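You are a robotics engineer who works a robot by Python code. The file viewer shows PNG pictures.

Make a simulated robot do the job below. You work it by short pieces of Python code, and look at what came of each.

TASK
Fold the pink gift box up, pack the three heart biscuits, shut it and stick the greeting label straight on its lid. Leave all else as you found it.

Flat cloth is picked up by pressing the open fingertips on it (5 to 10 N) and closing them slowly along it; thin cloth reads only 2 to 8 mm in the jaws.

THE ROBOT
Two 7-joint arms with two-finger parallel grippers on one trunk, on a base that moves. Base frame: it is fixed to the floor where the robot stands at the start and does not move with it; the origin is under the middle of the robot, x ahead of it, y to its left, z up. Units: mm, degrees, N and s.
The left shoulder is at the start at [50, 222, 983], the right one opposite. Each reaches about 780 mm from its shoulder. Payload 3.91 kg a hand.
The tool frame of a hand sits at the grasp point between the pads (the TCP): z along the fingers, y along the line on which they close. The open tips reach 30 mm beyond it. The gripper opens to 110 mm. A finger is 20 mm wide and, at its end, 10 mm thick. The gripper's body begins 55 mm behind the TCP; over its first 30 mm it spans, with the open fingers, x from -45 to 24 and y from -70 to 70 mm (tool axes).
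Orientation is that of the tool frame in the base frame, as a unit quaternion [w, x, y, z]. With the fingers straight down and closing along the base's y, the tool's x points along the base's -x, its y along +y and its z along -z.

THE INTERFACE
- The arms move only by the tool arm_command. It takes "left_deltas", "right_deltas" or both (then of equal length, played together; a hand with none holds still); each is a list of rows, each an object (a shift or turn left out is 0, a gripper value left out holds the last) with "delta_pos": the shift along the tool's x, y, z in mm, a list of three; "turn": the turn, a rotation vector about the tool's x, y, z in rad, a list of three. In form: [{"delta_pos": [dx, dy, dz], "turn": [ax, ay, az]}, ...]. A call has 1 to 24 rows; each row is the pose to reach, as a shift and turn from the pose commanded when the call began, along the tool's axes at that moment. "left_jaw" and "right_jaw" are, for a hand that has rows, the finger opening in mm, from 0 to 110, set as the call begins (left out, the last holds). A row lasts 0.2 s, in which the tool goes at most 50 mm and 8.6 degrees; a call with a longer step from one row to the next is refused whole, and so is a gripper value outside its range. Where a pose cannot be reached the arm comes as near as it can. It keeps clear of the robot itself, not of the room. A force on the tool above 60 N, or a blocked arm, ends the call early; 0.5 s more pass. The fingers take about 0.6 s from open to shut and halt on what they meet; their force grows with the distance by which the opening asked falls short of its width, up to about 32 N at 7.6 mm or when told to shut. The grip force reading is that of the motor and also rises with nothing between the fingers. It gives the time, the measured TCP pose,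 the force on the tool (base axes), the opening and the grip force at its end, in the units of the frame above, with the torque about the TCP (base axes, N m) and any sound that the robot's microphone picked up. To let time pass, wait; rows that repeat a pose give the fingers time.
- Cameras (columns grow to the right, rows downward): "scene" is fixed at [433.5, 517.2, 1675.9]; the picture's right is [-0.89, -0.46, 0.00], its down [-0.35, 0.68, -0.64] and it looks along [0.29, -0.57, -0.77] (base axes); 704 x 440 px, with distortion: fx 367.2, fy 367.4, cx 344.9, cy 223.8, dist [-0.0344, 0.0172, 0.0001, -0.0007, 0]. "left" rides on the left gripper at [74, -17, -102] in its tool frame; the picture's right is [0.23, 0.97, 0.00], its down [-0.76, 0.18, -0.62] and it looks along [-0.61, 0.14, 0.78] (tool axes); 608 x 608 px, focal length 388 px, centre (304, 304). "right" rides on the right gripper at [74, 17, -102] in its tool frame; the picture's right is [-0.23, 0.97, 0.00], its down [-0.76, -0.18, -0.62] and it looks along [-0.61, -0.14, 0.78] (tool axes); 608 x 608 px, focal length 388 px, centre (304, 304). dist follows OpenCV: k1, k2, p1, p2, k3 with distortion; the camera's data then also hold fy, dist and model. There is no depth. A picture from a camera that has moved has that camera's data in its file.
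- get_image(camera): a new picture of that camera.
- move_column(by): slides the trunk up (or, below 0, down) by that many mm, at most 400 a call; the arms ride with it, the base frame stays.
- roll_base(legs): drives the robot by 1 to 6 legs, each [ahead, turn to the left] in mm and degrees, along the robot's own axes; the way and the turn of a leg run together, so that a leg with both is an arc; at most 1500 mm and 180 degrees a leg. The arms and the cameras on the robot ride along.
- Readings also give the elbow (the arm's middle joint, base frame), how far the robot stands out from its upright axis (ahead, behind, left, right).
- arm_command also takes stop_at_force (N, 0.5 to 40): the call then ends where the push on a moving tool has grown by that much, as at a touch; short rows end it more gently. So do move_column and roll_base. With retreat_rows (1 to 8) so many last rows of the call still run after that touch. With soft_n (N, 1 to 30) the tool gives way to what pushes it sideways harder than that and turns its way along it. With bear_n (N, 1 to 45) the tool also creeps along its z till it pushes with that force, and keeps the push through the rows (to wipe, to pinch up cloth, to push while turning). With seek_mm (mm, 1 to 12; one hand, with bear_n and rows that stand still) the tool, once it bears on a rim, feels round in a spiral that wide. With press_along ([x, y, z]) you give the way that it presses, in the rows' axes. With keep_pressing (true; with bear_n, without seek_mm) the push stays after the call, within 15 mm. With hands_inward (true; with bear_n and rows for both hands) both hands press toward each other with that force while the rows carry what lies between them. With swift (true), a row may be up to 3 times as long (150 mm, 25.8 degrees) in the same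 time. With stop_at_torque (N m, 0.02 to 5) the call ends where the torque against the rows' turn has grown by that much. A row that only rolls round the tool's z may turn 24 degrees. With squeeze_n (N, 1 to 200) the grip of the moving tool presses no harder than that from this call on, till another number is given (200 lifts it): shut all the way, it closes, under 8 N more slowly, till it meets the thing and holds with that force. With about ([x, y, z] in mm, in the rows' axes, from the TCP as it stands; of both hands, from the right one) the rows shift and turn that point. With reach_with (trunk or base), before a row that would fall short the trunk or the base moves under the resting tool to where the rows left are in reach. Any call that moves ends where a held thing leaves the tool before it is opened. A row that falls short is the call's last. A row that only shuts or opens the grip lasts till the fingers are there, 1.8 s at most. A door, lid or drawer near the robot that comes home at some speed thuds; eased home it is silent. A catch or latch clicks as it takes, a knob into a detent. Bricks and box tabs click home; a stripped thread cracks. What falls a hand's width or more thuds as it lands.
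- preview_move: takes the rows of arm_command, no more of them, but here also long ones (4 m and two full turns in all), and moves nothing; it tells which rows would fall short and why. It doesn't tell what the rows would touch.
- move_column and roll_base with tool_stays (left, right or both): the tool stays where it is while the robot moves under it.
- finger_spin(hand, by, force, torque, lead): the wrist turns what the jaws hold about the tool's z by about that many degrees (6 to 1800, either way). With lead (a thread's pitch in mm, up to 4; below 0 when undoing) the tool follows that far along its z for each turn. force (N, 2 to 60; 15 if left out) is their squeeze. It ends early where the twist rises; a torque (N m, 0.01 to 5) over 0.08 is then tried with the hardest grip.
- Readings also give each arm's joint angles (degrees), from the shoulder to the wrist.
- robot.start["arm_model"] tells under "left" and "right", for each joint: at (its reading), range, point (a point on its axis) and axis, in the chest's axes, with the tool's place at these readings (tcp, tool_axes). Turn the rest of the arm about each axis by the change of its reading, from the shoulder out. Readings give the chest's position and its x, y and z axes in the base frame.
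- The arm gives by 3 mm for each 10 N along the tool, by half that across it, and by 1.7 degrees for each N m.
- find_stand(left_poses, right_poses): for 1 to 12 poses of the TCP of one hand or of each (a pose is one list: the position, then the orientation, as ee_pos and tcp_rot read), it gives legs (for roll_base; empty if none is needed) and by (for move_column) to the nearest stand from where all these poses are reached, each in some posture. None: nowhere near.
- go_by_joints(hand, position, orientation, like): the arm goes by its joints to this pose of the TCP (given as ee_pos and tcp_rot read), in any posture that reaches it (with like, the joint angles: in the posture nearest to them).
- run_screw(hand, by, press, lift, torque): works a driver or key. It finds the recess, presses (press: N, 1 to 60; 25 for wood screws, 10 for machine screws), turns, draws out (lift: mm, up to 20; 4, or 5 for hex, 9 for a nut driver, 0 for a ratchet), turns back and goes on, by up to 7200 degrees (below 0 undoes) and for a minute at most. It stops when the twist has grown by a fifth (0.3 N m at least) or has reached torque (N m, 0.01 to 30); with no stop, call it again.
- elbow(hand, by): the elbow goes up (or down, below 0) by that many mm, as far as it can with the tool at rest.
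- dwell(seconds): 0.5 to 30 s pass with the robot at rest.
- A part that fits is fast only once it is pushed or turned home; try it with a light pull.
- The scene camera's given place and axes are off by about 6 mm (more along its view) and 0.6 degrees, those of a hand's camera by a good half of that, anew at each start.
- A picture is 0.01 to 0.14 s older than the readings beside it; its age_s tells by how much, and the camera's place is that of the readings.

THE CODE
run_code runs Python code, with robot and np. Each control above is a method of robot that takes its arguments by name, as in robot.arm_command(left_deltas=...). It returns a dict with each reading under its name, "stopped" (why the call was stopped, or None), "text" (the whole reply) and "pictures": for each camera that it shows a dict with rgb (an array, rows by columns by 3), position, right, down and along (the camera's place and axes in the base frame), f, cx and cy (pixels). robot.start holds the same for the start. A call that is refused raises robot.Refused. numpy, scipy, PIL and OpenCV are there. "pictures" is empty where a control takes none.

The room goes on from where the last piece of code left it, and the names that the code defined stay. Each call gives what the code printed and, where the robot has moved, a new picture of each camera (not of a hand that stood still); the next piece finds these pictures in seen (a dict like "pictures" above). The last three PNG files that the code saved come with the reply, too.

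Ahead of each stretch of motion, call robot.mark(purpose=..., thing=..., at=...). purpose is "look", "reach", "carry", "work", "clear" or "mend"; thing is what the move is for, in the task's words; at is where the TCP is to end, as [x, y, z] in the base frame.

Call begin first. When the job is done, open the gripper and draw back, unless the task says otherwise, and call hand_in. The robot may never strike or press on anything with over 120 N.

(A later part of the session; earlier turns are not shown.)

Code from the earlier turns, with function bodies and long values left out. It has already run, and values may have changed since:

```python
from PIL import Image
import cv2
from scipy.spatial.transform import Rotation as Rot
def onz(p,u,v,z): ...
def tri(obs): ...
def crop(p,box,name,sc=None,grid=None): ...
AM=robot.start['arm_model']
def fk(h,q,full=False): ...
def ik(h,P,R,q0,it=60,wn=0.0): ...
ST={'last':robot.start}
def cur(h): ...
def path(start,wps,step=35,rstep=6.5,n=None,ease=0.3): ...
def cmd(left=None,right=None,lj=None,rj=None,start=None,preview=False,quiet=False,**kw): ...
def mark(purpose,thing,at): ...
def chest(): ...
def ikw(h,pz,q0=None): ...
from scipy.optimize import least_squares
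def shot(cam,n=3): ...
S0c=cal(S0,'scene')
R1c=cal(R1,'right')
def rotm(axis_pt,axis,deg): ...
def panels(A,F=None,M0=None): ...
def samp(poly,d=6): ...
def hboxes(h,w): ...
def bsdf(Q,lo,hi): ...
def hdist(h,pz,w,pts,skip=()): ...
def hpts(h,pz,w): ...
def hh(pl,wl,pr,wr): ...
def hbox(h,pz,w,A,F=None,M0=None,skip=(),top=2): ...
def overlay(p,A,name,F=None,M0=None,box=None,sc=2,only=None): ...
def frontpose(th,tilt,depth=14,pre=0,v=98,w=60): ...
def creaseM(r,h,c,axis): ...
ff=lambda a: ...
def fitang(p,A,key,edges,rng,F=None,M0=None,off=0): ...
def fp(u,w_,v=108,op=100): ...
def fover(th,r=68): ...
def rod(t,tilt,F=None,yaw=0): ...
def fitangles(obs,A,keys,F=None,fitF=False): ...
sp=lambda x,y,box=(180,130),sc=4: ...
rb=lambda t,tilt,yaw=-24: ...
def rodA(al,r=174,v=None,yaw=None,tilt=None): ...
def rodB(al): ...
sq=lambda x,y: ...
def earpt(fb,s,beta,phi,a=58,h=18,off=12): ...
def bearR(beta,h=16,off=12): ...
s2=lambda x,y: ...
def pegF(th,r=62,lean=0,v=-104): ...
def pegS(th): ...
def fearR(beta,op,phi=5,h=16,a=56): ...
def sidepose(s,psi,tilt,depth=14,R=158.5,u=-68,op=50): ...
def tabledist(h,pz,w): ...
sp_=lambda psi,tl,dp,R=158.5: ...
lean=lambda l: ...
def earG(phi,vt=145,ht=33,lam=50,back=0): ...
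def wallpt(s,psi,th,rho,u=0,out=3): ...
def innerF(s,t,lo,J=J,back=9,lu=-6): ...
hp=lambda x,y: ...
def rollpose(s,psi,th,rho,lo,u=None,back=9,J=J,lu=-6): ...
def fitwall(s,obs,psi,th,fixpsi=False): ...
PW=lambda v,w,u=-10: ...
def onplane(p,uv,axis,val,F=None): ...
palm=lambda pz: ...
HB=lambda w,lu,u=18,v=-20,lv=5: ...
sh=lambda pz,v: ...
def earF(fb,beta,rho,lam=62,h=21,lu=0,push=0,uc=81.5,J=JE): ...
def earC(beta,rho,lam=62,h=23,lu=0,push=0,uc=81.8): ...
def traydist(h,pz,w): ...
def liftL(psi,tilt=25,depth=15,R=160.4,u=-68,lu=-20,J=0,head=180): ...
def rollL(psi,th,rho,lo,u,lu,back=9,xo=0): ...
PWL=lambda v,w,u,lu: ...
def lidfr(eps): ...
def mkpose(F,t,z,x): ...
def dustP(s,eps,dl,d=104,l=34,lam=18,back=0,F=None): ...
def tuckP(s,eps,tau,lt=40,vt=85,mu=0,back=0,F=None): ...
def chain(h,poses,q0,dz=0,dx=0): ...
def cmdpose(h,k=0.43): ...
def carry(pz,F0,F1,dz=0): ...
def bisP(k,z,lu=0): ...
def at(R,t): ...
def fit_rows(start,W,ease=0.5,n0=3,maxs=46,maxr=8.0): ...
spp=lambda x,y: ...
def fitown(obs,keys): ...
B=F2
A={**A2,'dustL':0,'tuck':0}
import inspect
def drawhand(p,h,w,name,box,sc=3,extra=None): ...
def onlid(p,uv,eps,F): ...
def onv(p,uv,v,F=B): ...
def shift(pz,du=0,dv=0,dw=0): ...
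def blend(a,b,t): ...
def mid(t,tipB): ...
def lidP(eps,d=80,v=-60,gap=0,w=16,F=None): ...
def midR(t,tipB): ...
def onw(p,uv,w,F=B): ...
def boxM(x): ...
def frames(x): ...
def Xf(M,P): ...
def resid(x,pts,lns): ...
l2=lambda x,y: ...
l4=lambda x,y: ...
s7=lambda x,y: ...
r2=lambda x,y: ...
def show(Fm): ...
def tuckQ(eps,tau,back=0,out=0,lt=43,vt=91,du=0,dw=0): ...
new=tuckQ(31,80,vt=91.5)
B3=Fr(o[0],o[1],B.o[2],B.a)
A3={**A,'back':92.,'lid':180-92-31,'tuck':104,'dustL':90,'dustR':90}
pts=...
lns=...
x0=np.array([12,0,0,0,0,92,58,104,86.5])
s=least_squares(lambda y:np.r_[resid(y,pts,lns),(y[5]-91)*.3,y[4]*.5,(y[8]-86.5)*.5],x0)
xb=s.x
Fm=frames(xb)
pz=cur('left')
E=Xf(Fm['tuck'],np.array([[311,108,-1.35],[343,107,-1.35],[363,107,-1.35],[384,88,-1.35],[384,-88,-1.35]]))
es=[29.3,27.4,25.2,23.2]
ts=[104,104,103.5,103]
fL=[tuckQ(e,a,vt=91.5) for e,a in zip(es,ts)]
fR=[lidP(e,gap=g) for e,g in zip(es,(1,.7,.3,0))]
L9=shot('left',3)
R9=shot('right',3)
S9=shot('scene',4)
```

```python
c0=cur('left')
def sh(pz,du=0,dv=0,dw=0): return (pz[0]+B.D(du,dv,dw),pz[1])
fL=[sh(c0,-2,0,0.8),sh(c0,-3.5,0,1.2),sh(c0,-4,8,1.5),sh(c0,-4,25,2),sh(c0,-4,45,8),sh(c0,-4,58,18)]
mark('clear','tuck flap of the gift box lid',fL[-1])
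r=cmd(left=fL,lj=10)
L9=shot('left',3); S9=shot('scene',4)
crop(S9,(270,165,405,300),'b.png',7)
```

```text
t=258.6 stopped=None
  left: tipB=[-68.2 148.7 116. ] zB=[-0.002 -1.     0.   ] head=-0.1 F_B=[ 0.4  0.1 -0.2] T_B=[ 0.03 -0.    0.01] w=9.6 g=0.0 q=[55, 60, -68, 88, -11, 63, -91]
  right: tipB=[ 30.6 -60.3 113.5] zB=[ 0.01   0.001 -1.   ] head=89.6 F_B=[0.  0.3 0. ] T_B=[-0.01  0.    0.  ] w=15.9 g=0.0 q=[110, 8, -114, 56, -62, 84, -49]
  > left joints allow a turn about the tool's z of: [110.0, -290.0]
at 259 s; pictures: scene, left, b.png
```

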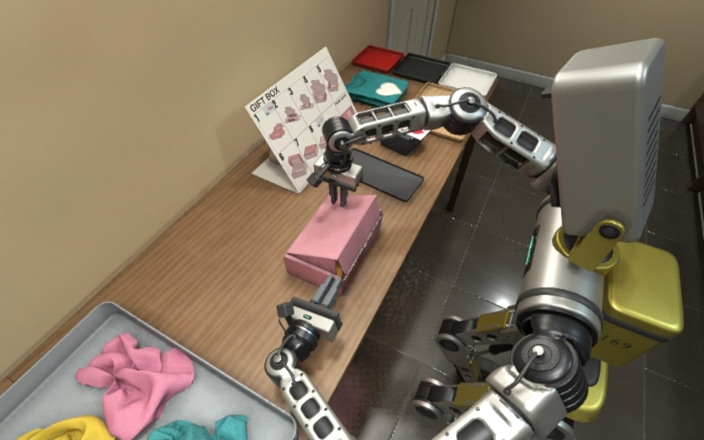

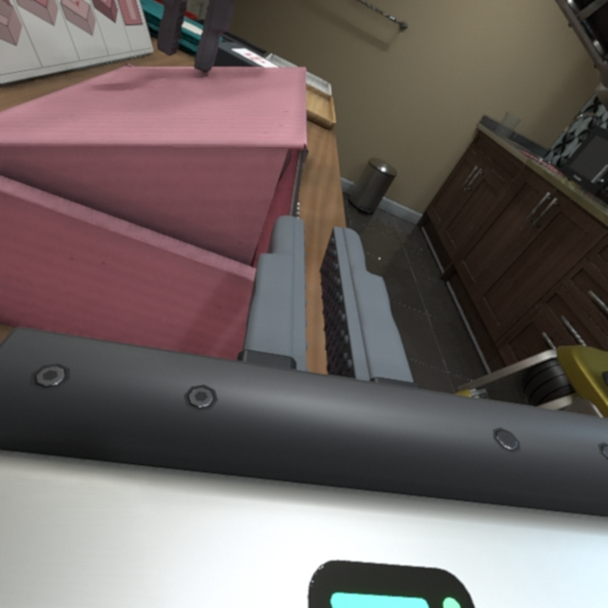

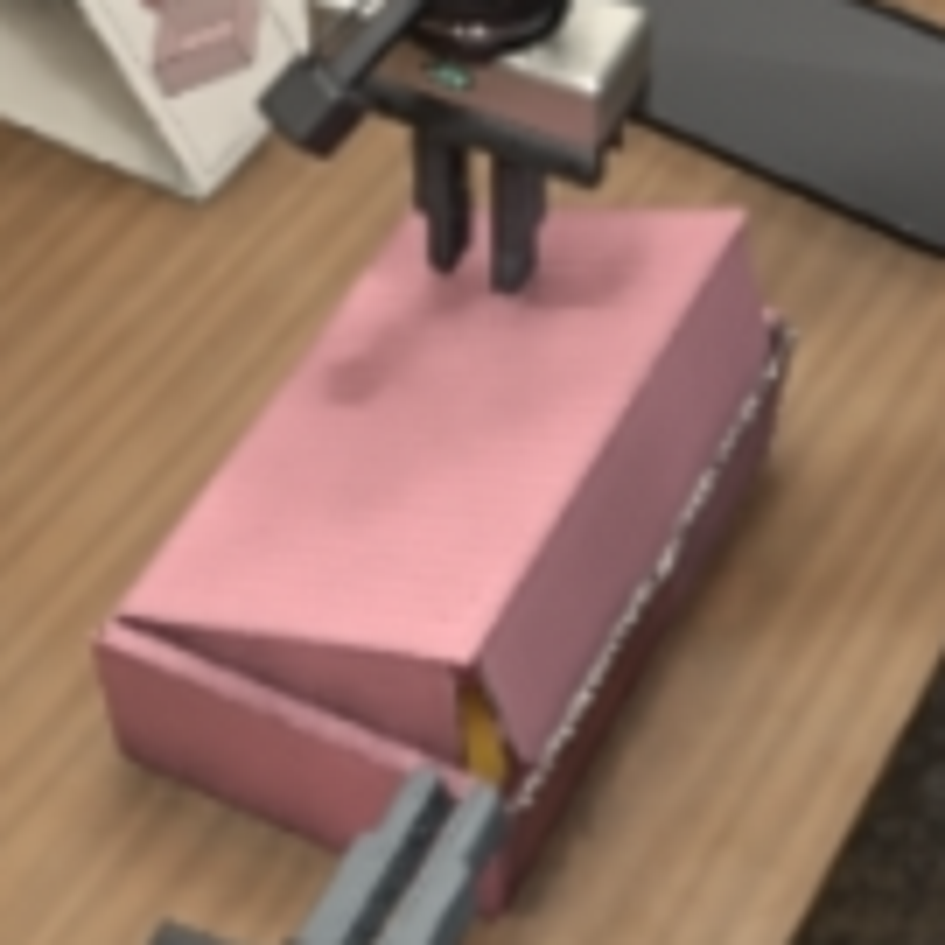

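```python
fR=[lidP(e) for e in (19,14,9,4,0)]+[sh(lidP(0),0,0,-3),sh(lidP(0),0,0,-6),sh(lidP(0),0,0,-8)]
print([B.inv(p[0]+30*p[1][:,2]).round(1) for p in fR])
mark('work','lid of the pink gift box',fR[-2])
r=cmd(right=fR,stop_at_force=14)
L9=shot('left',3); S9=shot('scene',4)
crop(S9,(270,165,405,300),'b.png',7)
```

```text
[array([ 28.4, -60.6, 106.4]), array([ 26.1, -60.6,  99.7]), array([ 24.5, -60.6,  92.9]), array([ 23.5, -60.6,  86. ]), array([ 23.1, -60.6,  80.5]), array([ 23.1, -60.6,  77.5]), array([ 23.1, -60.6,  74.5]), array([ 23.1, -60.6,  72.5])]
t=260.8 stopped=None
  left: tipB=[-68.  149.9 117.2] zB=[-0.003 -1.     0.001] head=0.3 F_B=[ 0.1 -0.5 -0.4] T_B=[-0.   -0.01  0.01] w=9.6 g=0.0 q=[55, 60, -68, 88, -11, 63, -91]
  right: tipB=[ 21.7 -61.7  77.9] zB=[ 0.001 -0.001 -1.   ] head=90.2 F_B=[-3.  -1.6 10. ] T_B=[-0.02 -0.05  0.02] w=15.1 g=0.1 q=[107, 9, -115, 60, -64, 80, -47]
  > right joints allow a turn about the tool's z of: [230.0, -120.0]
at 261 s; pictures: scene, right, b.png
```

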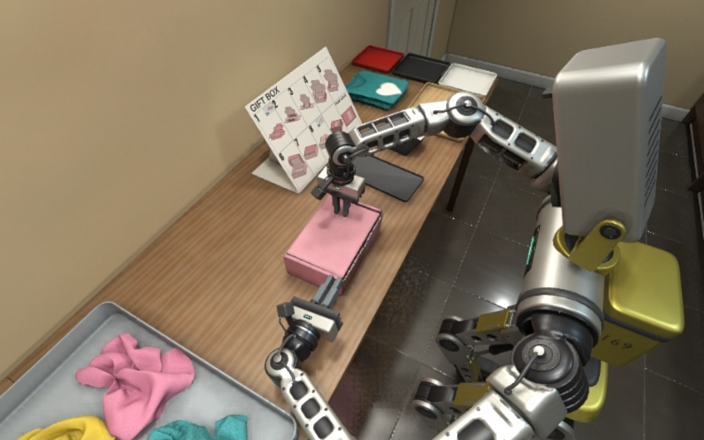

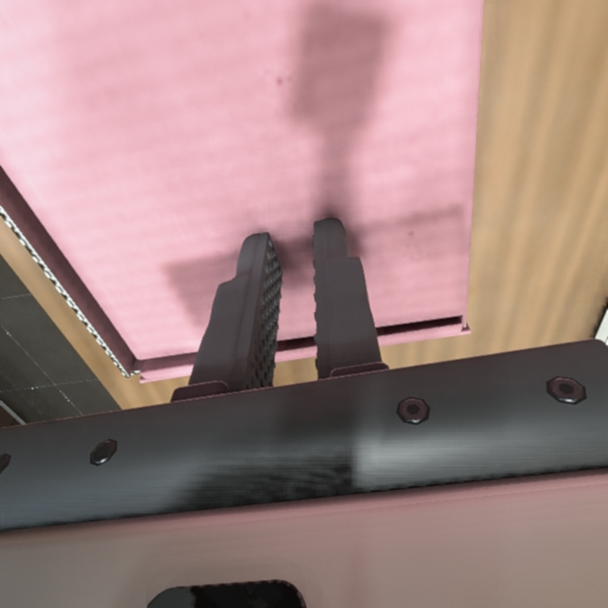

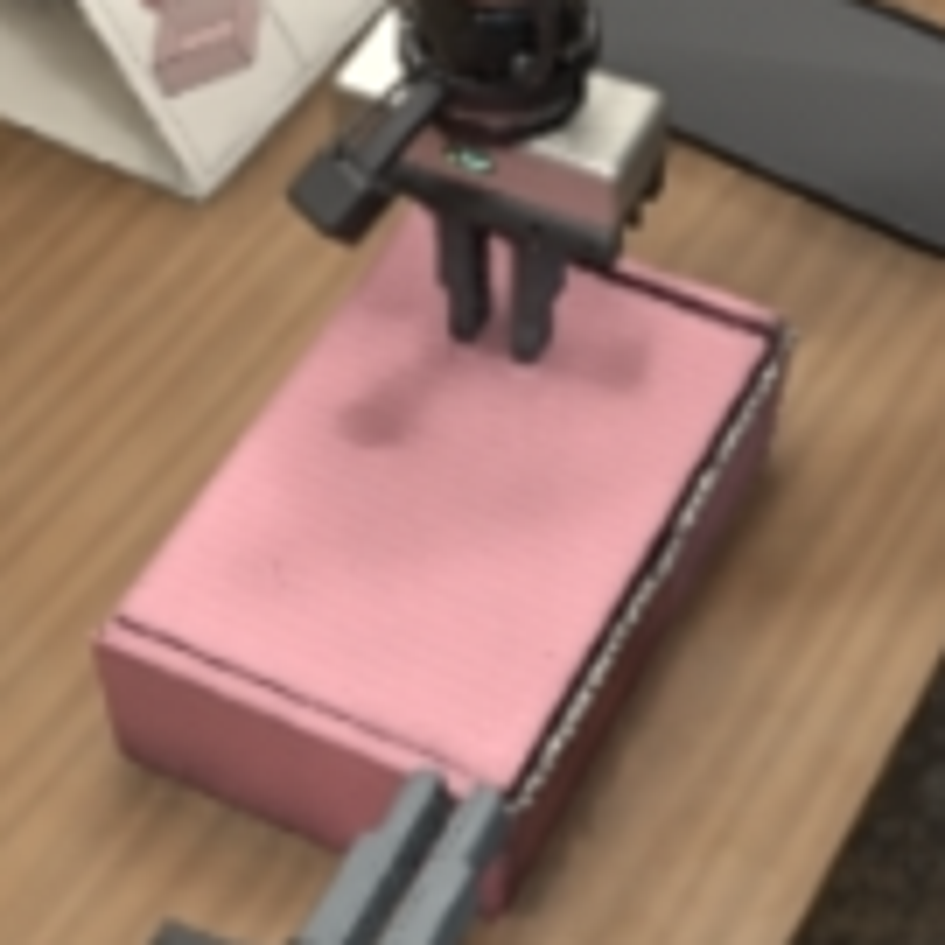

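```python
crop(R1c,(10,80,210,260),'a.png',5)
crop(S0c,(370,100,445,165),'b.png',12)
crop(R1c,(160,240,510,420),'c.png',3)
print(np.array(R1c['position']).round(),np.array(R1c['along']).round(2))
```

```text
[ 639. -284. 1315.] [ 0.61 -0.15 -0.78]
at 261 s; pictures: a.png, b.png, c.png
```

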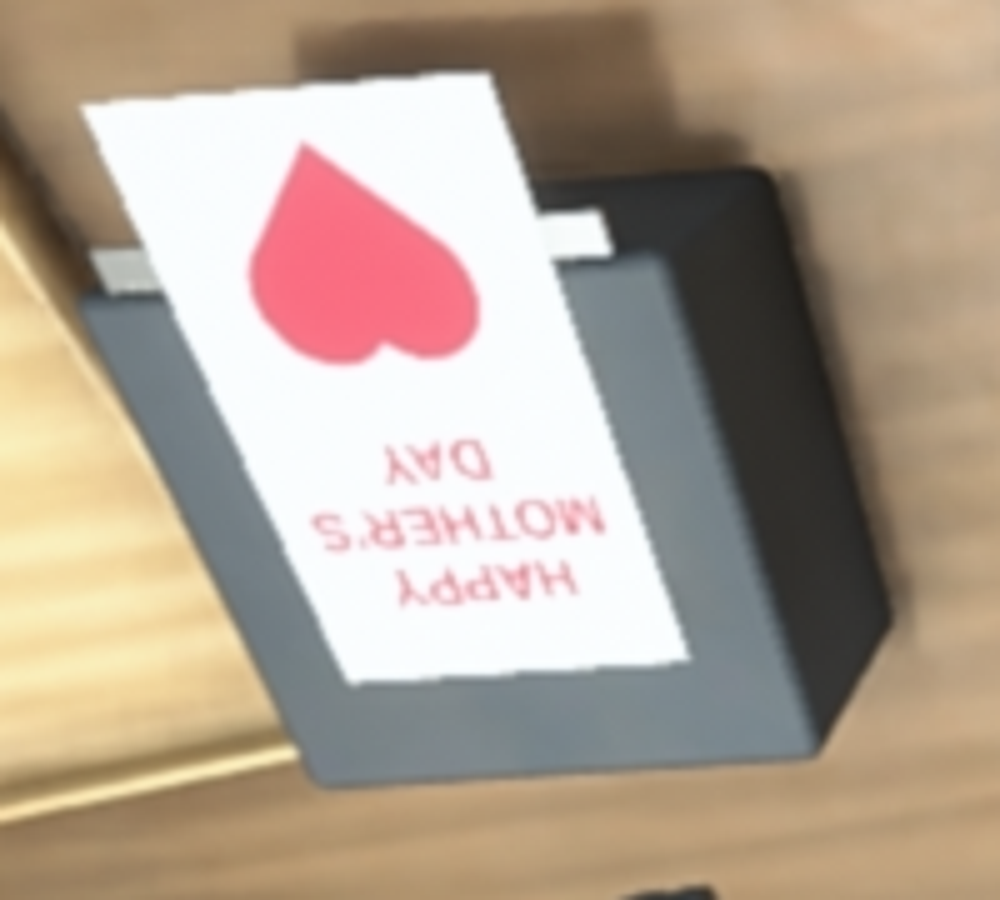

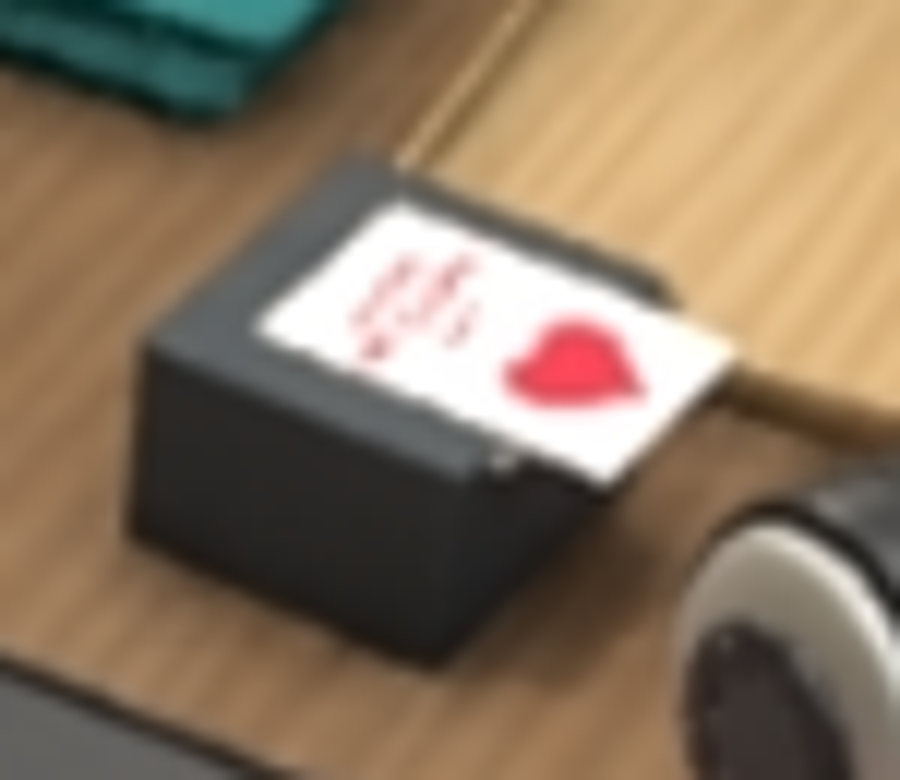

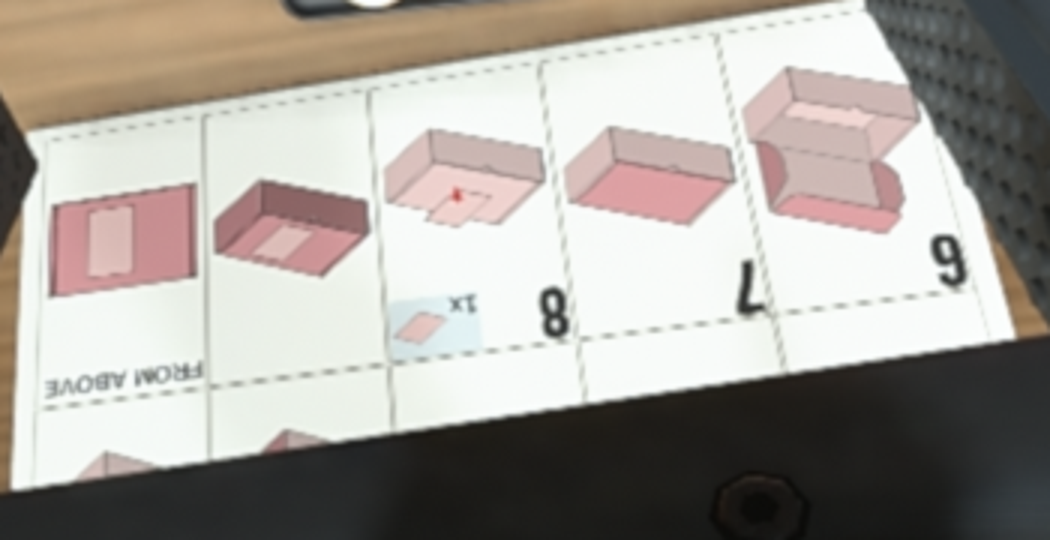

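```python
im=Image.fromarray(R1c['rgb']).crop((168,285,345,345)).resize((177*8,60*8),Image.BICUBIC).rotate(180); im.save('a.png')
r5=lambda x,y: sp(x,y,(10,80),5); s12=lambda x,y: sp(x,y,(370,100),12)
cor={'nearR':((80,106),(742,353)),'nearL':((491,71),(607,489)),'farL':((691,660),(252,328)),'farR':((349,685),(400,200)),
     'topFL':((820,752),(143,345)),'topNL':((668,258),(465,470)),'topFR':((315,785),(352,158)),'botFL':((890,622),(125,530)),'botNL':((772,172),(437,668))}
LB={}
for k,(a,b) in cor.items():
    q=tri([(R1c,*r5(*a)),(S0c,*s12(*b))]); LB[k]=q; print(k,q)
```

```text
nearR (array([ 652.29979976, -551.23756042,  919.85750694]), [0.55355111132394, 0.5535511113240644])
nearL (array([ 665.37044505, -474.51973692,  919.75366836]), [0.19423225806420275, 0.19423225806428485])
farL (array([ 778.11741313, -491.85452596,  924.95215272]), [0.5488556910841957, 0.5488556910843477])
farR (array([ 762.93085415, -563.94651316,  929.47065481]), [0.8008028683953888, 0.8008028683952474])
topFL (array([ 805.95749106, -476.64906421,  920.39128468]), [0.47867539103304846, 0.47867539103300893])
topNL (array([ 701.07987636, -455.94191532,  926.44840595]), [0.2953248460796783, 0.2953248460794225])
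topFR (array([ 787.9681249 , -594.82953503,  917.68994847]), [0.09693410168132514, 0.09693410168121824])
botFL (array([ 805.21339894, -475.24311532,  855.51691993]), [0.48994052504588137, 0.4899405250456382])
botNL (array([ 700.98636005, -456.26083207,  856.85355314]), [0.8797605586825124, 0.8797605586823763])
at 261 s; pictures: a.png
```

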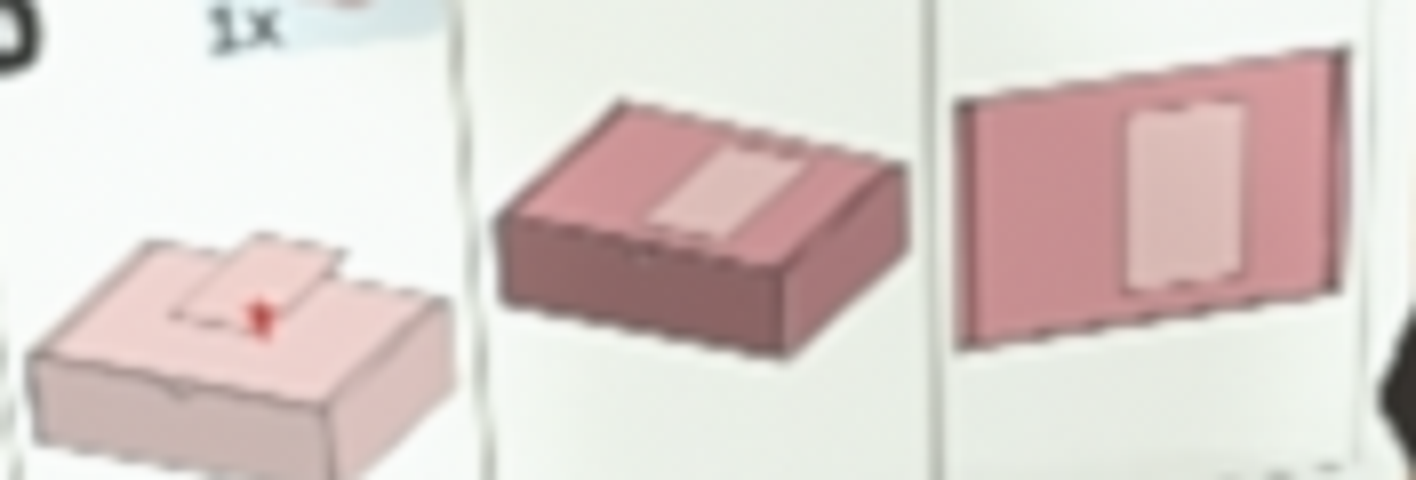

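```python
Hm=cv2.getPerspectiveTransform(np.float32([[957,102],[1350,46],[1338,291],[958,351]]),np.float32([[-126,82],[126,82],[126,-82],[-126,-82]]))
q=cv2.perspectiveTransform(np.float32([[[1124,113],[1249,98],[1243,275],[1123,293]]]),Hm)[0]; print(q.round(1),q.mean(0))
for z in (916,920,924):
    C=np.array([onz(R1c,*r5(*cor[k][0]),z) for k in ('nearR','nearL','farL','farR')]); 
    a=(C[2]+C[3]-C[0]-C[1])/2; b=(C[1]+C[2]-C[0]-C[3])/2
    print(z,C[:,:2].round(1).tolist(),'len',np.linalg.norm(a).round(1),np.linalg.norm(b).round(1),'head',np.degrees(np.arctan2(a[1],a[0])).round(1),np.degrees(np.arctan2(-b[0],b[1])).round(1))
def hpose(tipw,head,pitch):
    k=np.radians(pitch); h=np.radians(head); z=np.array([np.cos(k)*np.cos(h),np.cos(k)*np.sin(h),-np.sin(k)]); x=np.array([-np.sin(h),np.cos(h),0]); return at(np.c_[x,np.cross(z,x),z],tipw)
nm=np.array([659,-513,920.]); ax=np.array([np.cos(np.radians(-9)),np.sin(np.radians(-9)),0])
for back in (-18,15,40,60):
    pz=hpose(nm-ax*back+[0,0,max(back,0)*.19],-9,11); print(back,chain('right',[pz],[105,37,-116,130,-157,81,20]),tabledist('right',pz,20))
pz=hpose(B.P(-30,-18,100),1,10); print('place',chain('right',[pz],[105,37,-116,130,-157,81,20]))
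print(chest())
```

```text
[[-20.   59.5]
 [ 60.9  57.5]
 [ 61.1 -60.6]
 [-18.5 -60.1]] [20.895523  -0.9153843]
916 [[652.9, -553.6], [665.8, -476.3], [780.7, -496.6], [768.1, -573.7]] len 116.8 78.3 head -10.0 -9.4
920 [[652.8, -550.9], [665.5, -474.3], [779.3, -494.5], [766.8, -570.8]] len 115.6 77.5 head -10.0 -9.4
924 [[652.7, -548.2], [665.3, -472.4], [777.9, -492.3], [765.5, -567.9]] len 114.5 76.7 head -10.0 -9.4
-18 [([164, 143, -147, 109, -131, 29, -96], np.float64(12.9), 0, 3)] 17.2
15 [([149, 137, -145, 115, -137, 22, -81], np.float64(0.0), 1, 3)] 20.1
40 [([141, 137, -141, 119, -138, 20, -77], np.float64(0.0), 6, 3)] 28.2
60 [([135, 138, -137, 122, -138, 18, -76], np.float64(0.0), 8, 2)] 43.9
place [([116, -5, -139, 120, -155, 92, 58], np.float64(0.0), 7, 3)]
(array([ 1.9320e+02, -2.0000e-01,  1.1125e+03]), array([[ 1.    ,  0.0023, -0.0013],
       [-0.0023,  1.    ,  0.    ],
       [ 0.0013,  0.    ,  1.    ]]))
at 261 s; pictures: none, as the robot has not moved
```

```python
stR=cur('right'); stL=cur('left')
nm=np.array([659,-513,918.]); HD=-9.7; ax=np.array([np.cos(np.radians(HD)),np.sin(np.radians(HD)),0])
preR=hpose(nm-ax*38+[0,0,12],HD,11)
def midw(a,b,t,tw): return at(blend(a[1],b[1],t),np.array(tw,float))
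t0=stR[0]+30*stR[1][:,2]; print(t0.round())
WR=[sh(stR,0,0,22),midw(stR,preR,.15,[725,-140,1000]),midw(stR,preR,.5,[660,-340,1010]),midw(stR,preR,.88,[615,-480,965]),preR]
pR=fit_rows(stR,WR,ease=0.5,maxs=42); print(len(pR))
cr=chain('right',pR,ST['last']['right_joint angles'])
for b,d in zip(pR,cr): print((b[0]+30*b[1][:,2]).round(),tabledist('right',b,30),d)
r=cmd(right=pR[:24],preview=True)
print(chain('right',[hpose(nm+ax*18-[0,0,3],HD,11)],cr[-1][0]))
```

```text
[746. -66. 930.]
20
[746. -66. 944.] 94.0 ([103, 11, -104, 59, -74, 87, -45], np.float64(0.0), 27, 6)
[746. -67. 957.] 105.9 ([104, 11, -103, 60, -74, 88, -45], np.float64(0.0), 27, 6)
[744. -75. 969.] 117.6 ([106, 14, -103, 64, -75, 87, -43], np.float64(0.0), 28, 6)
[739. -92. 983.] 130.2 ([108, 19, -103, 71, -77, 86, -40], np.float64(0.0), 28, 6)
[ 731. -119.  995.] 141.0 ([110, 25, -102, 79, -79, 85, -38], np.float64(0.0), 29, 6)
[ 723. -147. 1000.] 144.3 ([111, 32, -101, 88, -83, 84, -36], np.float64(0.0), 30, 6)
[ 714. -176. 1002.] 144.2 ([111, 39, -100, 96, -88, 83, -33], np.float64(0.0), 31, 6)
[ 703. -211. 1004.] 144.0 ([111, 48, -98, 104, -94, 83, -32], np.float64(0.0), 32, 6)
[ 690. -249. 1006.] 143.8 ([109, 57, -96, 112, -100, 82, -33], np.float64(0.0), 31, 4)
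[ 677. -288. 1008.] 143.6 ([106, 67, -92, 119, -106, 81, -35], np.float64(0.0), 25, 4)
[ 665. -326. 1009.] 143.5 ([100, 77, -86, 124, -111, 78, -38], np.float64(0.0), 20, 4)
[ 653. -361. 1010.] 141.8 ([92, 87, -80, 128, -116, 71, -41], np.float64(0.0), 15, 4)
[ 639. -396. 1004.] 133.8 ([83, 97, -76, 132, -122, 58, -41], np.float64(0.0), 12, 4)
[ 627. -426.  994.] 122.1 ([81, 106, -82, 133, -131, 45, -38], np.float64(0.0), 10, 4)
[ 619. -451.  982.] 109.8 ([101, 112, -104, 132, -138, 39, -42], np.float64(0.0), 11, 4)
[ 615. -470.  972.] 94.8 ([117, 119, -120, 130, -142, 35, -49], np.float64(0.0), 13, 4)
[ 615. -483.  963.] 78.6 ([127, 125, -129, 128, -143, 32, -56], np.float64(0.0), 16, 4)
[ 617. -493.  952.] 61.8 ([134, 130, -134, 125, -142, 29, -64], np.float64(0.0), 12, 3)
[ 619. -500.  941.] 45.2 ([139, 135, -138, 122, -141, 25, -71], np.float64(0.0), 8, 3)
[ 622. -507.  930.] 29.3 ([142, 138, -141, 119, -140, 21, -76], np.float64(0.0), 6, 3)
every row is in reach
[([165, 145, -147, 109, -132, 30, -97], np.float64(13.0), 0, 3)]
at 261 s; pictures: scene
```

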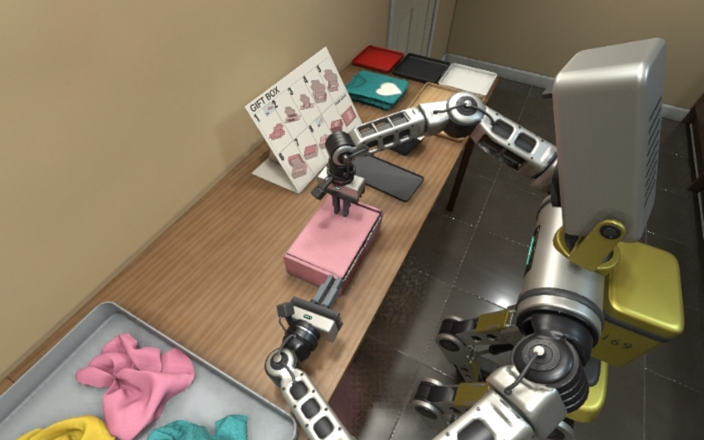

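```python
gr=hpose(nm+ax*18-[0,0,0],HD,11)
r=cmd(right=pR+[hpose(nm-ax*10+[0,0,5],HD,11),gr],preview=True)
print(np.array(AM['right']['range']).round().tolist())
for seed in ([20,50,-20,110,-150,40,0],[-20,40,0,110,0,-30,0],[0,60,-10,110,-90,30,-30],[60,80,-60,115,-120,40,-20],[40,70,-40,110,-120,30,-20],[-30,30,20,110,60,-30,90]):
    print(seed,chain('right',[gr],seed))
print(ST['last']['right_elbow'] if 'right_elbow' in ST['last'] else list(ST['last'].keys()))
```

```text
right hand would fall short: row 22 (row 22: joint 2, 3 at its end (1 is at the shoulder); short by 5.0 mm and 0.0 degrees; another posture of the arm reaches the last pose; with reach_with the robot looks for a place from which the rows are in reach)
[[-66.0, 170.0], [-23.0, 147.0], [-147.0, 147.0], [2.0, 144.0], [-164.0, 164.0], [-115.0, 115.0], [-172.0, 172.0]]
[20, 50, -20, 110, -150, 40, 0] [([-12, 32, 34, 109, -131, 34, -103], np.float64(0.0), 33, 5)]
[-20, 40, 0, 110, 0, -30, 0] [([-7, 25, 37, 109, 51, -40, 69], np.float64(0.0), 34, 4)]
[0, 60, -10, 110, -90, 30, -30] [([-12, 31, 34, 109, -131, 34, -103], np.float64(0.0), 33, 5)]
[60, 80, -60, 115, -120, 40, -20] [([164, 144, -147, 109, -133, 30, -96], np.float64(13.2), 0, 3)]
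[40, 70, -40, 110, -120, 30, -20] [([164, 144, -147, 109, -133, 30, -96], np.float64(13.3), 0, 3)]
[-30, 30, 20, 110, 60, -30, 90] [([-16, 36, 32, 109, 47, -30, 84], np.float64(0.0), 34, 4)]
[529.7, -253.5, 1190.2]
at 261 s; pictures: scene
```

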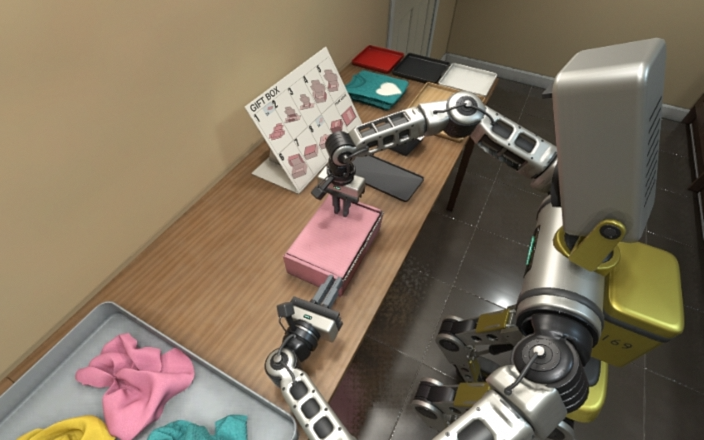

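```python
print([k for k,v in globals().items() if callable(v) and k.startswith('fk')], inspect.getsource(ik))
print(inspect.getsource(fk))
for hd,pt in ((-9.7,15),(-16,11),(-22,11)):
    pre_=hpose(nm-ax*38+[0,0,12],hd,pt); g_=hpose(nm+ax*18,hd,pt)
    W_=[sh(stR,0,0,22),midw(stR,pre_,.15,[725,-140,1000]),midw(stR,pre_,.5,[660,-340,1010]),midw(stR,pre_,.88,[615,-480,965]),pre_]
    print(hd,pt,end=' '); cmd(right=fit_rows(stR,W_,ease=0.5,maxs=42)+[hpose(nm-ax*10+[0,0,5],hd,pt),g_,hpose(nm+ax*28-[0,0,5],hd,pt)],preview=True)
```

```text
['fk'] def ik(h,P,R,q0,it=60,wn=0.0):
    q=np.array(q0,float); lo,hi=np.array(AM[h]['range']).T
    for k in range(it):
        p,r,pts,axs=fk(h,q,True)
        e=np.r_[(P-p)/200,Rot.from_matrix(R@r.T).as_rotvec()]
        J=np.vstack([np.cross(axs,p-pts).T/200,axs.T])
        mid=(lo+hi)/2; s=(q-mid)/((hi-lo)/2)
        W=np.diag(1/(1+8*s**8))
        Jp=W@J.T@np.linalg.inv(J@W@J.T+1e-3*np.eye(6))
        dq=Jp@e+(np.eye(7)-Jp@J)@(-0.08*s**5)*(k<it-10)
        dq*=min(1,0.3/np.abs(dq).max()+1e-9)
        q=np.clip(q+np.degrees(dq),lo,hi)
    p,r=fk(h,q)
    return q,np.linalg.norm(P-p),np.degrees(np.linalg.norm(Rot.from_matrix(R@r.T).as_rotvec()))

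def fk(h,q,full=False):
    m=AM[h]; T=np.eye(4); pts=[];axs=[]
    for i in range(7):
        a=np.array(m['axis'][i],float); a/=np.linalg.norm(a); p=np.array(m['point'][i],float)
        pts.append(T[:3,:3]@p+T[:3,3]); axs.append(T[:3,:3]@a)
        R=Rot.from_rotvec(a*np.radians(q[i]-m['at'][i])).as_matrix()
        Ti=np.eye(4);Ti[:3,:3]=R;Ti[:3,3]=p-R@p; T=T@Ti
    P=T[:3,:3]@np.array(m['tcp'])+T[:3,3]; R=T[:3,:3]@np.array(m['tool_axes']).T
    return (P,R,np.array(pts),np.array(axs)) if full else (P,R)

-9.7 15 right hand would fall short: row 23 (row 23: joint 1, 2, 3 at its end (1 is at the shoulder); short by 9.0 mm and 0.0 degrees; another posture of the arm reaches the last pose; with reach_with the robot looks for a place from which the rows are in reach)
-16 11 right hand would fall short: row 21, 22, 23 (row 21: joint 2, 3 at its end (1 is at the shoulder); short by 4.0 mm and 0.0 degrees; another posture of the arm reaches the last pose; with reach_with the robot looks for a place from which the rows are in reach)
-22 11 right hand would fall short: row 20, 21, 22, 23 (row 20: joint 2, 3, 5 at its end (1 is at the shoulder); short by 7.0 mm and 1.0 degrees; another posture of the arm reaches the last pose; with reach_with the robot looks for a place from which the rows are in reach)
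at 261 s; pictures: scene
```

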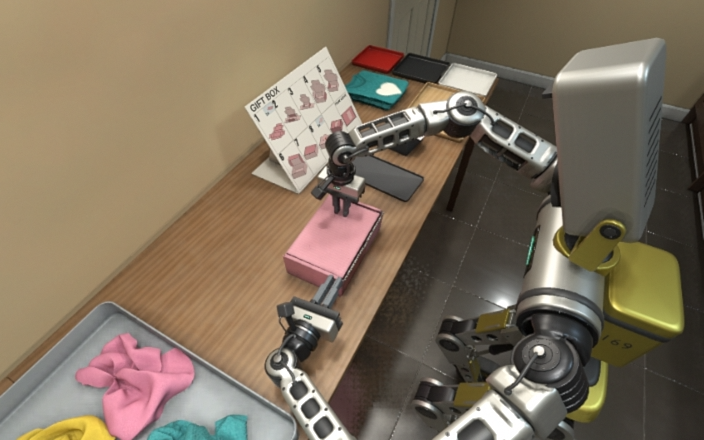

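```python
c,Rc=chest()
def fkw(h,q):
    P,R,pts,_=fk(h,q,True); return (c+Rc@P,Rc@R),c+pts@Rc.T
up=sh(stR,-10,-10,60); q0,_,_=ikw('right',up); print(q0.round())
look=hpose(nm-ax*45+[0,0,75],HD,22)
for seed in ([-12,45,34,115,-131,34,-103],[20,60,0,120,-131,34,-70],[40,70,-25,120,-131,34,-50]):
    q1,e1,e2=ikw('right',look,seed); print('q1',q1.round(),round(e1+e2,1))
    for t in np.linspace(0,1,7):
        pz,J=fkw('right',q0+(q1-q0)*t); print('   ',(pz[0]+30*pz[1][:,2]).round(),pz[1][:,2].round(2),'elbow',J[3].round(),'tab',tabledist('right',pz,16))
    print(chain('right',[preR,gr],q1))
```

```text
[ 109.   13. -106.   62.  -68.   90.  -45.]
q1 [ -21.   42.   49.  125. -127.   59.  -86.] 0.0
    [736. -76. 990.] [ 0. -0. -1.] elbow [ 522. -270. 1205.] tab 139.3
    [695.   3. 940.] [-0.1   0.36 -0.93] elbow [ 532. -295. 1104.] tab 85.5
    [692.  17. 943.] [-0.03  0.68 -0.73] elbow [ 504. -322. 1008.] tab 82.3
    [722. -54. 946.] [ 0.24  0.81 -0.53] elbow [ 442. -352.  932.] tab 79.9
    [ 736. -198.  932.] [ 0.6   0.67 -0.45] elbow [ 357. -381.  887.] tab 48.9
    [ 696. -370.  933.] [ 0.85  0.29 -0.45] elbow [ 264. -409.  881.] tab 46.2
    [ 615. -505.  993.] [ 0.91 -0.16 -0.37] elbow [ 179. -433.  911.] tab 112.7
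[([-20, 25, 43, 119, -125, 39, -107], np.float64(0.0), 24, 4), ([-9, 28, 35, 109, -130, 37, -108], np.float64(0.0), 34, 5)]
q1 [ -23.   44.   50.  125. -127.   57.  -84.] 0.0
    [736. -76. 990.] [ 0. -0. -1.] elbow [ 522. -270. 1205.] tab 139.3
    [695.   2. 937.] [-0.1   0.37 -0.93] elbow [ 532. -296. 1102.] tab 83.0
    [693.  14. 937.] [-0.03  0.69 -0.73] elbow [ 501. -325. 1005.] tab 77.3
    [723. -60. 938.] [ 0.25  0.81 -0.53] elbow [ 437. -355.  929.] tab 72.7
    [ 734. -206.  923.] [ 0.6   0.65 -0.46] elbow [ 350. -386.  887.] tab 41.2
    [ 692. -376.  927.] [ 0.85  0.27 -0.45] elbow [ 256. -414.  884.] tab 41.4
    [ 615. -505.  993.] [ 0.91 -0.16 -0.37] elbow [ 173. -439.  919.] tab 112.7
[([-20, 25, 43, 119, -125, 39, -107], np.float64(0.0), 24, 4), ([-9, 28, 35, 109, -130, 37, -108], np.float64(0.0), 34, 5)]
q1 [ 107.  118. -109.  125. -134.   29.  -51.] 0.0
    [736. -76. 990.] [ 0. -0. -1.] elbow [ 522. -270. 1205.] tab 139.3
    [ 775. -185.  979.] [ 0.2   0.02 -0.98] elbow [ 497. -357. 1193.] tab 125.2
    [ 785. -289.  971.] [ 0.39  0.01 -0.92] elbow [ 447. -431. 1175.] tab 113.2
    [ 768. -379.  966.] [ 0.56 -0.02 -0.82] elbow [ 378. -486. 1151.] tab 105.1
    [ 730. -447.  967.] [ 0.71 -0.07 -0.7 ] elbow [ 297. -516. 1123.] tab 103.4
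    [ 676. -490.  976.] [ 0.83 -0.11 -0.55] elbow [ 210. -519. 1096.] tab 109.9
    [ 615. -505.  993.] [ 0.91 -0.16 -0.37] elbow [ 126. -494. 1071.] tab 112.7
[([142, 138, -141, 119, -140, 21, -76], np.float64(0.0), 6, 3), ([164, 144, -147, 109, -133, 30, -96], np.float64(13.2), 0, 3)]
at 261 s; pictures: none, as the robot has not moved
```

```python
lo,hi=np.array(AM['right']['range']).T
def scan(pz,dz=0,dx=0,q=np.array([142,138,-141,119,-140,21,-76.])):
    P=Rc.T@(pz[0]-c-[dx,0,dz]); R=Rc.T@pz[1]; out=[]
    for j2 in (140,130,120,110,100):
        def f(y):
            qq=np.r_[y[0],j2,y[1:]]; p,r_=fk('right',qq); return np.r_[(p-P)/5,np.degrees(Rot.from_matrix(R@r_.T).as_rotvec())]
        s=least_squares(f,np.r_[q[0],q[2:]]); q=np.r_[s.x[0],j2,s.x[1:]]
        out.append((q.round().astype(int).tolist(),round(s.cost,1),fkw('right',q)[1][3].round().tolist()))
    return out
for o in scan(gr): print(o)
for dz in (-100,-50,60,120): print(dz,chain('right',[preR,gr],[142,138,-141,119,-140,21,-76.],dz=dz))
for dx in (-100,-50,50): print('dx',dx,chain('right',[preR,gr],[142,138,-141,119,-140,21,-76.],dx=dx))
print(fkw('right',ST['last']['right_joint angles'])[1].round())
```

```text
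([161, 140, -150, 109, -136, 26, -89], np.float64(0.0), [188.0, -421.0, 897.0])
([154, 130, -153, 109, -150, 19, -64], np.float64(0.0), [177.0, -456.0, 939.0])
([145, 120, -154, 109, -178, 16, -27], np.float64(0.0), [176.0, -484.0, 986.0])
([133, 110, -152, 109, -207, 19, 11], np.float64(0.0), [187.0, -505.0, 1036.0])
([104, 100, -133, 109, -224, 26, 38], np.float64(0.0), [209.0, -518.0, 1090.0])
-100 [([128, 124, -121, 126, -137, 29, -58], np.float64(0.0), 17, 4), ([136, 114, -133, 116, -149, 26, -46], np.float64(0.0), 13, 3)]
-50 [([137, 131, -133, 124, -140, 26, -66], np.float64(0.0), 14, 3), ([152, 126, -147, 114, -145, 26, -64], np.float64(0.0), 0, 3)]
60 [([147, 145, -147, 112, -132, 15, -94], np.float64(7.2), 0, 3), ([165, 147, -147, 102, -125, 23, -110], np.float64(54.5), 0, 2)]
120 [([151, 147, -147, 104, -107, 10, -126], np.float64(65.9), 0, 2), ([165, 147, -147, 95, -109, 16, -131], np.float64(109.1), 0, 2)]
dx -100 [([170, 142, -147, 106, -140, 33, -90], np.float64(70.2), 0, 1), ([170, 128, -147, 98, -156, 22, -61], np.float64(200.0), 0, 1)]
dx -50 [([161, 141, -147, 113, -138, 30, -87], np.float64(13.8), 0, 3), ([170, 143, -147, 102, -138, 31, -94], np.float64(76.1), 0, 1)]
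dx 50 [([127, 141, -133, 125, -136, 14, -76], np.float64(0.0), 6, 2), ([144, 138, -143, 116, -137, 19, -80], np.float64(0.0), 4, 3)]
[[ 243. -158. 1113.]
 [ 243. -223. 1113.]
 [ 327. -237. 1138.]
 [ 529. -252. 1190.]
 [ 607. -200. 1183.]
 [ 745.  -65. 1149.]
 [ 745.  -65. 1094.]]
at 261 s; pictures: none, as the robot has not moved
```

```python
probe=[hpose(nm-ax*10+[0,0,5],HD,11),gr,hpose(nm+ax*45,HD,11)]
def tryp(name,W_):
    p_=fit_rows(stR,W_,ease=0.2,maxs=48,maxr=8.4); 
    if len(p_)+3>24: p_=p_[::-1][::2][::-1]
    print(name,len(p_),end=' '); cmd(right=p_+probe,preview=True); return p_
tryp('early pitch',[sh(stR,0,0,22),midw(stR,preR,.35,[760,-110,985]),midw(stR,preR,.85,[760,-230,975]),midw(stR,preR,1,[690,-370,960]),midw(stR,preR,1,[625,-460,945]),preR])
tryp('early pitch2',[sh(stR,0,0,22),midw(stR,preR,.5,[740,-90,975]),midw(stR,preR,1,[720,-170,965]),midw(stR,preR,1,[650,-330,945]),midw(stR,preR,1,[620,-450,935]),preR])
tryp('low',[sh(stR,0,0,22),midw(stR,preR,.2,[730,-160,960]),midw(stR,preR,.7,[700,-260,920]),midw(stR,preR,1,[640,-380,925]),preR])
tryp('far',[sh(stR,0,0,22),midw(stR,preR,.4,[800,-130,1000]),midw(stR,preR,1,[820,-300,1000]),midw(stR,preR,1,[720,-440,1010]),midw(stR,preR,1,[630,-495,980]),preR]);
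```

```text
early pitch 19 right hand would fall short: row 11, 12, 13, 14, 15, 16, 17, 18, 19, 20, 21, 22 (row 11: joint 3, 5 at its end (1 is at the shoulder); short by 11.0 mm and 1.0 degrees; another posture of the arm reaches the last pose; with reach_with the robot looks for a place from which the rows are in reach)
early pitch2 11 right hand would fall short: row 7, 8, 9, 10, 11, 12, 13, 14 (row 7: joint 3, 5 at its end (1 is at the shoulder); short by 73.0 mm and 0.0 degrees; another posture of the arm reaches the last pose; with reach_with the robot looks for a place from which the rows are in reach)
low 16 right hand would fall short: row 10, 11, 12, 13, 14, 15, 16, 17, 18, 19 (row 10: joint 5 at its end (1 is at the shoulder); short by 32.0 mm and 6.0 degrees; another posture of the arm reaches the last pose; with reach_with the robot looks for a place from which the rows are in reach)
far 21 right hand would fall short: row 11, 12, 13, 14, 15, 16, 17, 18, 19, 20, 21, 22, 23, 24 (row 11: joint 5 at its end (1 is at the shoulder); short by 6.0 mm and 1.0 degrees; another posture of the arm reaches the last pose; with reach_with the robot looks for a place from which the rows are in reach)
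at 261 s; pictures: scene
```

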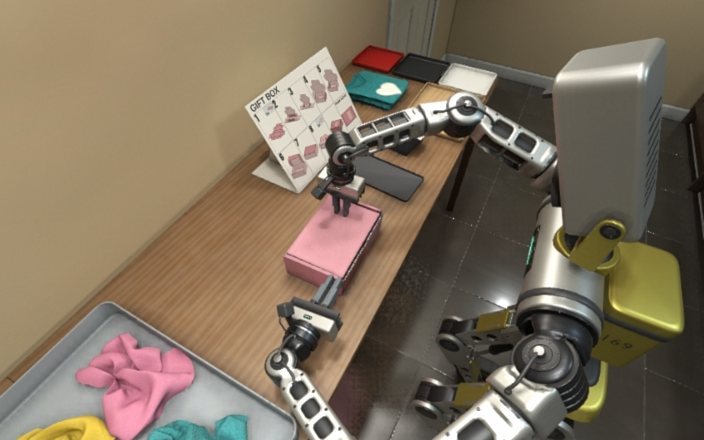

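```python
place=hpose(B.P(-30,-18,98),1,10)
carry=path(gr,[hpose(nm+ax*10+[0,0,50],HD,14),hpose([660,-300,1000],-4,14),hpose(B.P(-30,-40,135),1,12),place],n=10)
q1=np.array([-9,28,35,109,-130,37,-108.])
for pz,d in zip(carry,chain('right',carry,q1)): print((pz[0]+30*pz[1][:,2]).round(),d,fkw('right',d[0])[1][3].round())
print('trunk lower')
for dz in (-100,-160):
    ch=chain('right',pR+[gr]+carry,ST['last']['right_joint angles'],dz=dz); print(dz,[ (d[2],d[3],d[1]) for d in ch[::2]],ch[-1])
print('joint move from mid pose')
for i in (8,10,12):
    q0=np.array(cr[i][0],float); q1,_,_=ikw('right',look,[-21,42,49,125,-127,59,-86])
    print(i,[ (lambda pz:((pz[0]+30*pz[1][:,2]).round().astype(int).tolist(),tabledist('right',pz,16)))(fkw('right',q0+(q1-q0)*t)[0]) for t in np.linspace(0,1,6)])
```

```text
[ 670. -515.  962.] ([-9, 33, 38, 115, -133, 46, -98], np.float64(0.0), 29, 4) [ 220. -395.  870.]
[ 666. -503.  978.] ([-10, 36, 38, 118, -133, 49, -94], np.float64(0.0), 26, 4) [ 218. -407.  880.]
[ 663. -451.  990.] ([-6, 30, 35, 127, -140, 57, -91], np.float64(0.0), 17, 4) [ 233. -381.  860.]
[ 661. -367.  998.] ([1, 17, 26, 138, -154, 68, -91], np.float64(0.0), 6, 4) [ 266. -318.  831.]
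[ 660. -284. 1000.] ([5, -1, 14, 144, -164, 73, -97], np.float64(25.2), 0, 4) [ 288. -222.  818.]
[ 669. -204.  999.] ([3, -21, 1, 144, -164, 71, -108], np.float64(91.4), 0, 4) [ 278. -116.  836.]
[ 682. -131.  996.] ([-3, -23, -13, 143, -164, 65, -107], np.float64(127.2), 0, 2) [ 248. -102.  840.]
[691. -78. 992.] ([-7, -23, -22, 140, -164, 62, -104], np.float64(152.3), 0, 2) [229. -99. 841.]
[693. -43. 986.] ([-10, -23, -26, 137, -164, 58, -103], np.float64(159.8), 0, 2) [214. -98. 843.]
[693. -23. 950.] ([-24, -23, -18, 126, -164, 34, -132], np.float64(112.1), 0, 2) [ 150. -100.  857.]
trunk lower
-100 [(20, 6, np.float64(0.0)), (20, 6, np.float64(0.0)), (23, 6, np.float64(0.0)), (25, 6, np.float64(0.0)), (26, 6, np.float64(0.0)), (27, 6, np.float64(0.0)), (18, 4, np.float64(0.0)), (13, 4, np.float64(0.0)), (14, 4, np.float64(0.0)), (16, 4, np.float64(0.0)), (13, 3, np.float64(0.0)), (23, 4, np.float64(0.0)), (5, 4, np.float64(0.0)), (0, 4, np.float64(2.3)), (12, 4, np.float64(0.0)), (17, 5, np.float64(0.0))] ([129, 5, -128, 125, -147, 87, 46], np.float64(0.0), 17, 5)
-160 [(13, 6, np.float64(0.0)), (14, 6, np.float64(0.0)), (18, 6, np.float64(0.0)), (21, 6, np.float64(0.0)), (23, 6, np.float64(0.0)), (22, 6, np.float64(0.0)), (25, 4, np.float64(0.0)), (18, 4, np.float64(0.0)), (16, 4, np.float64(0.0)), (16, 4, np.float64(0.0)), (25, 5, np.float64(0.0)), (25, 4, np.float64(0.0)), (8, 4, np.float64(0.0)), (3, 4, np.float64(0.0)), (14, 4, np.float64(0.0)), (19, 4, np.float64(0.0))] ([133, 12, -120, 125, -141, 84, 35], np.float64(0.0), 19, 4)
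joint move from mid pose
8 [([691, -248, 1004], 145.7), ([698, -167, 1006], 143.8), ([707, -152, 1022], 155.7), ([717, -218, 1025], 142.8), ([697, -350, 1005], 113.5), ([615, -505, 993], 112.7)]
10 [([665, -328, 1009], 147.2), ([689, -261, 1025], 161.5), ([701, -228, 1040], 174.3), ([708, -261, 1044], 165.2), ([690, -363, 1024], 134.8), ([615, -505, 993], 112.7)]
12 [([642, -390, 1007], 142.2), ([678, -321, 1034], 168.1), ([696, -275, 1054], 180.0), ([703, -289, 1062], 177.5), ([688, -373, 1041], 151.1), ([615, -505, 993], 112.7)]
at 261 s; pictures: none, as the robot has not moved
```

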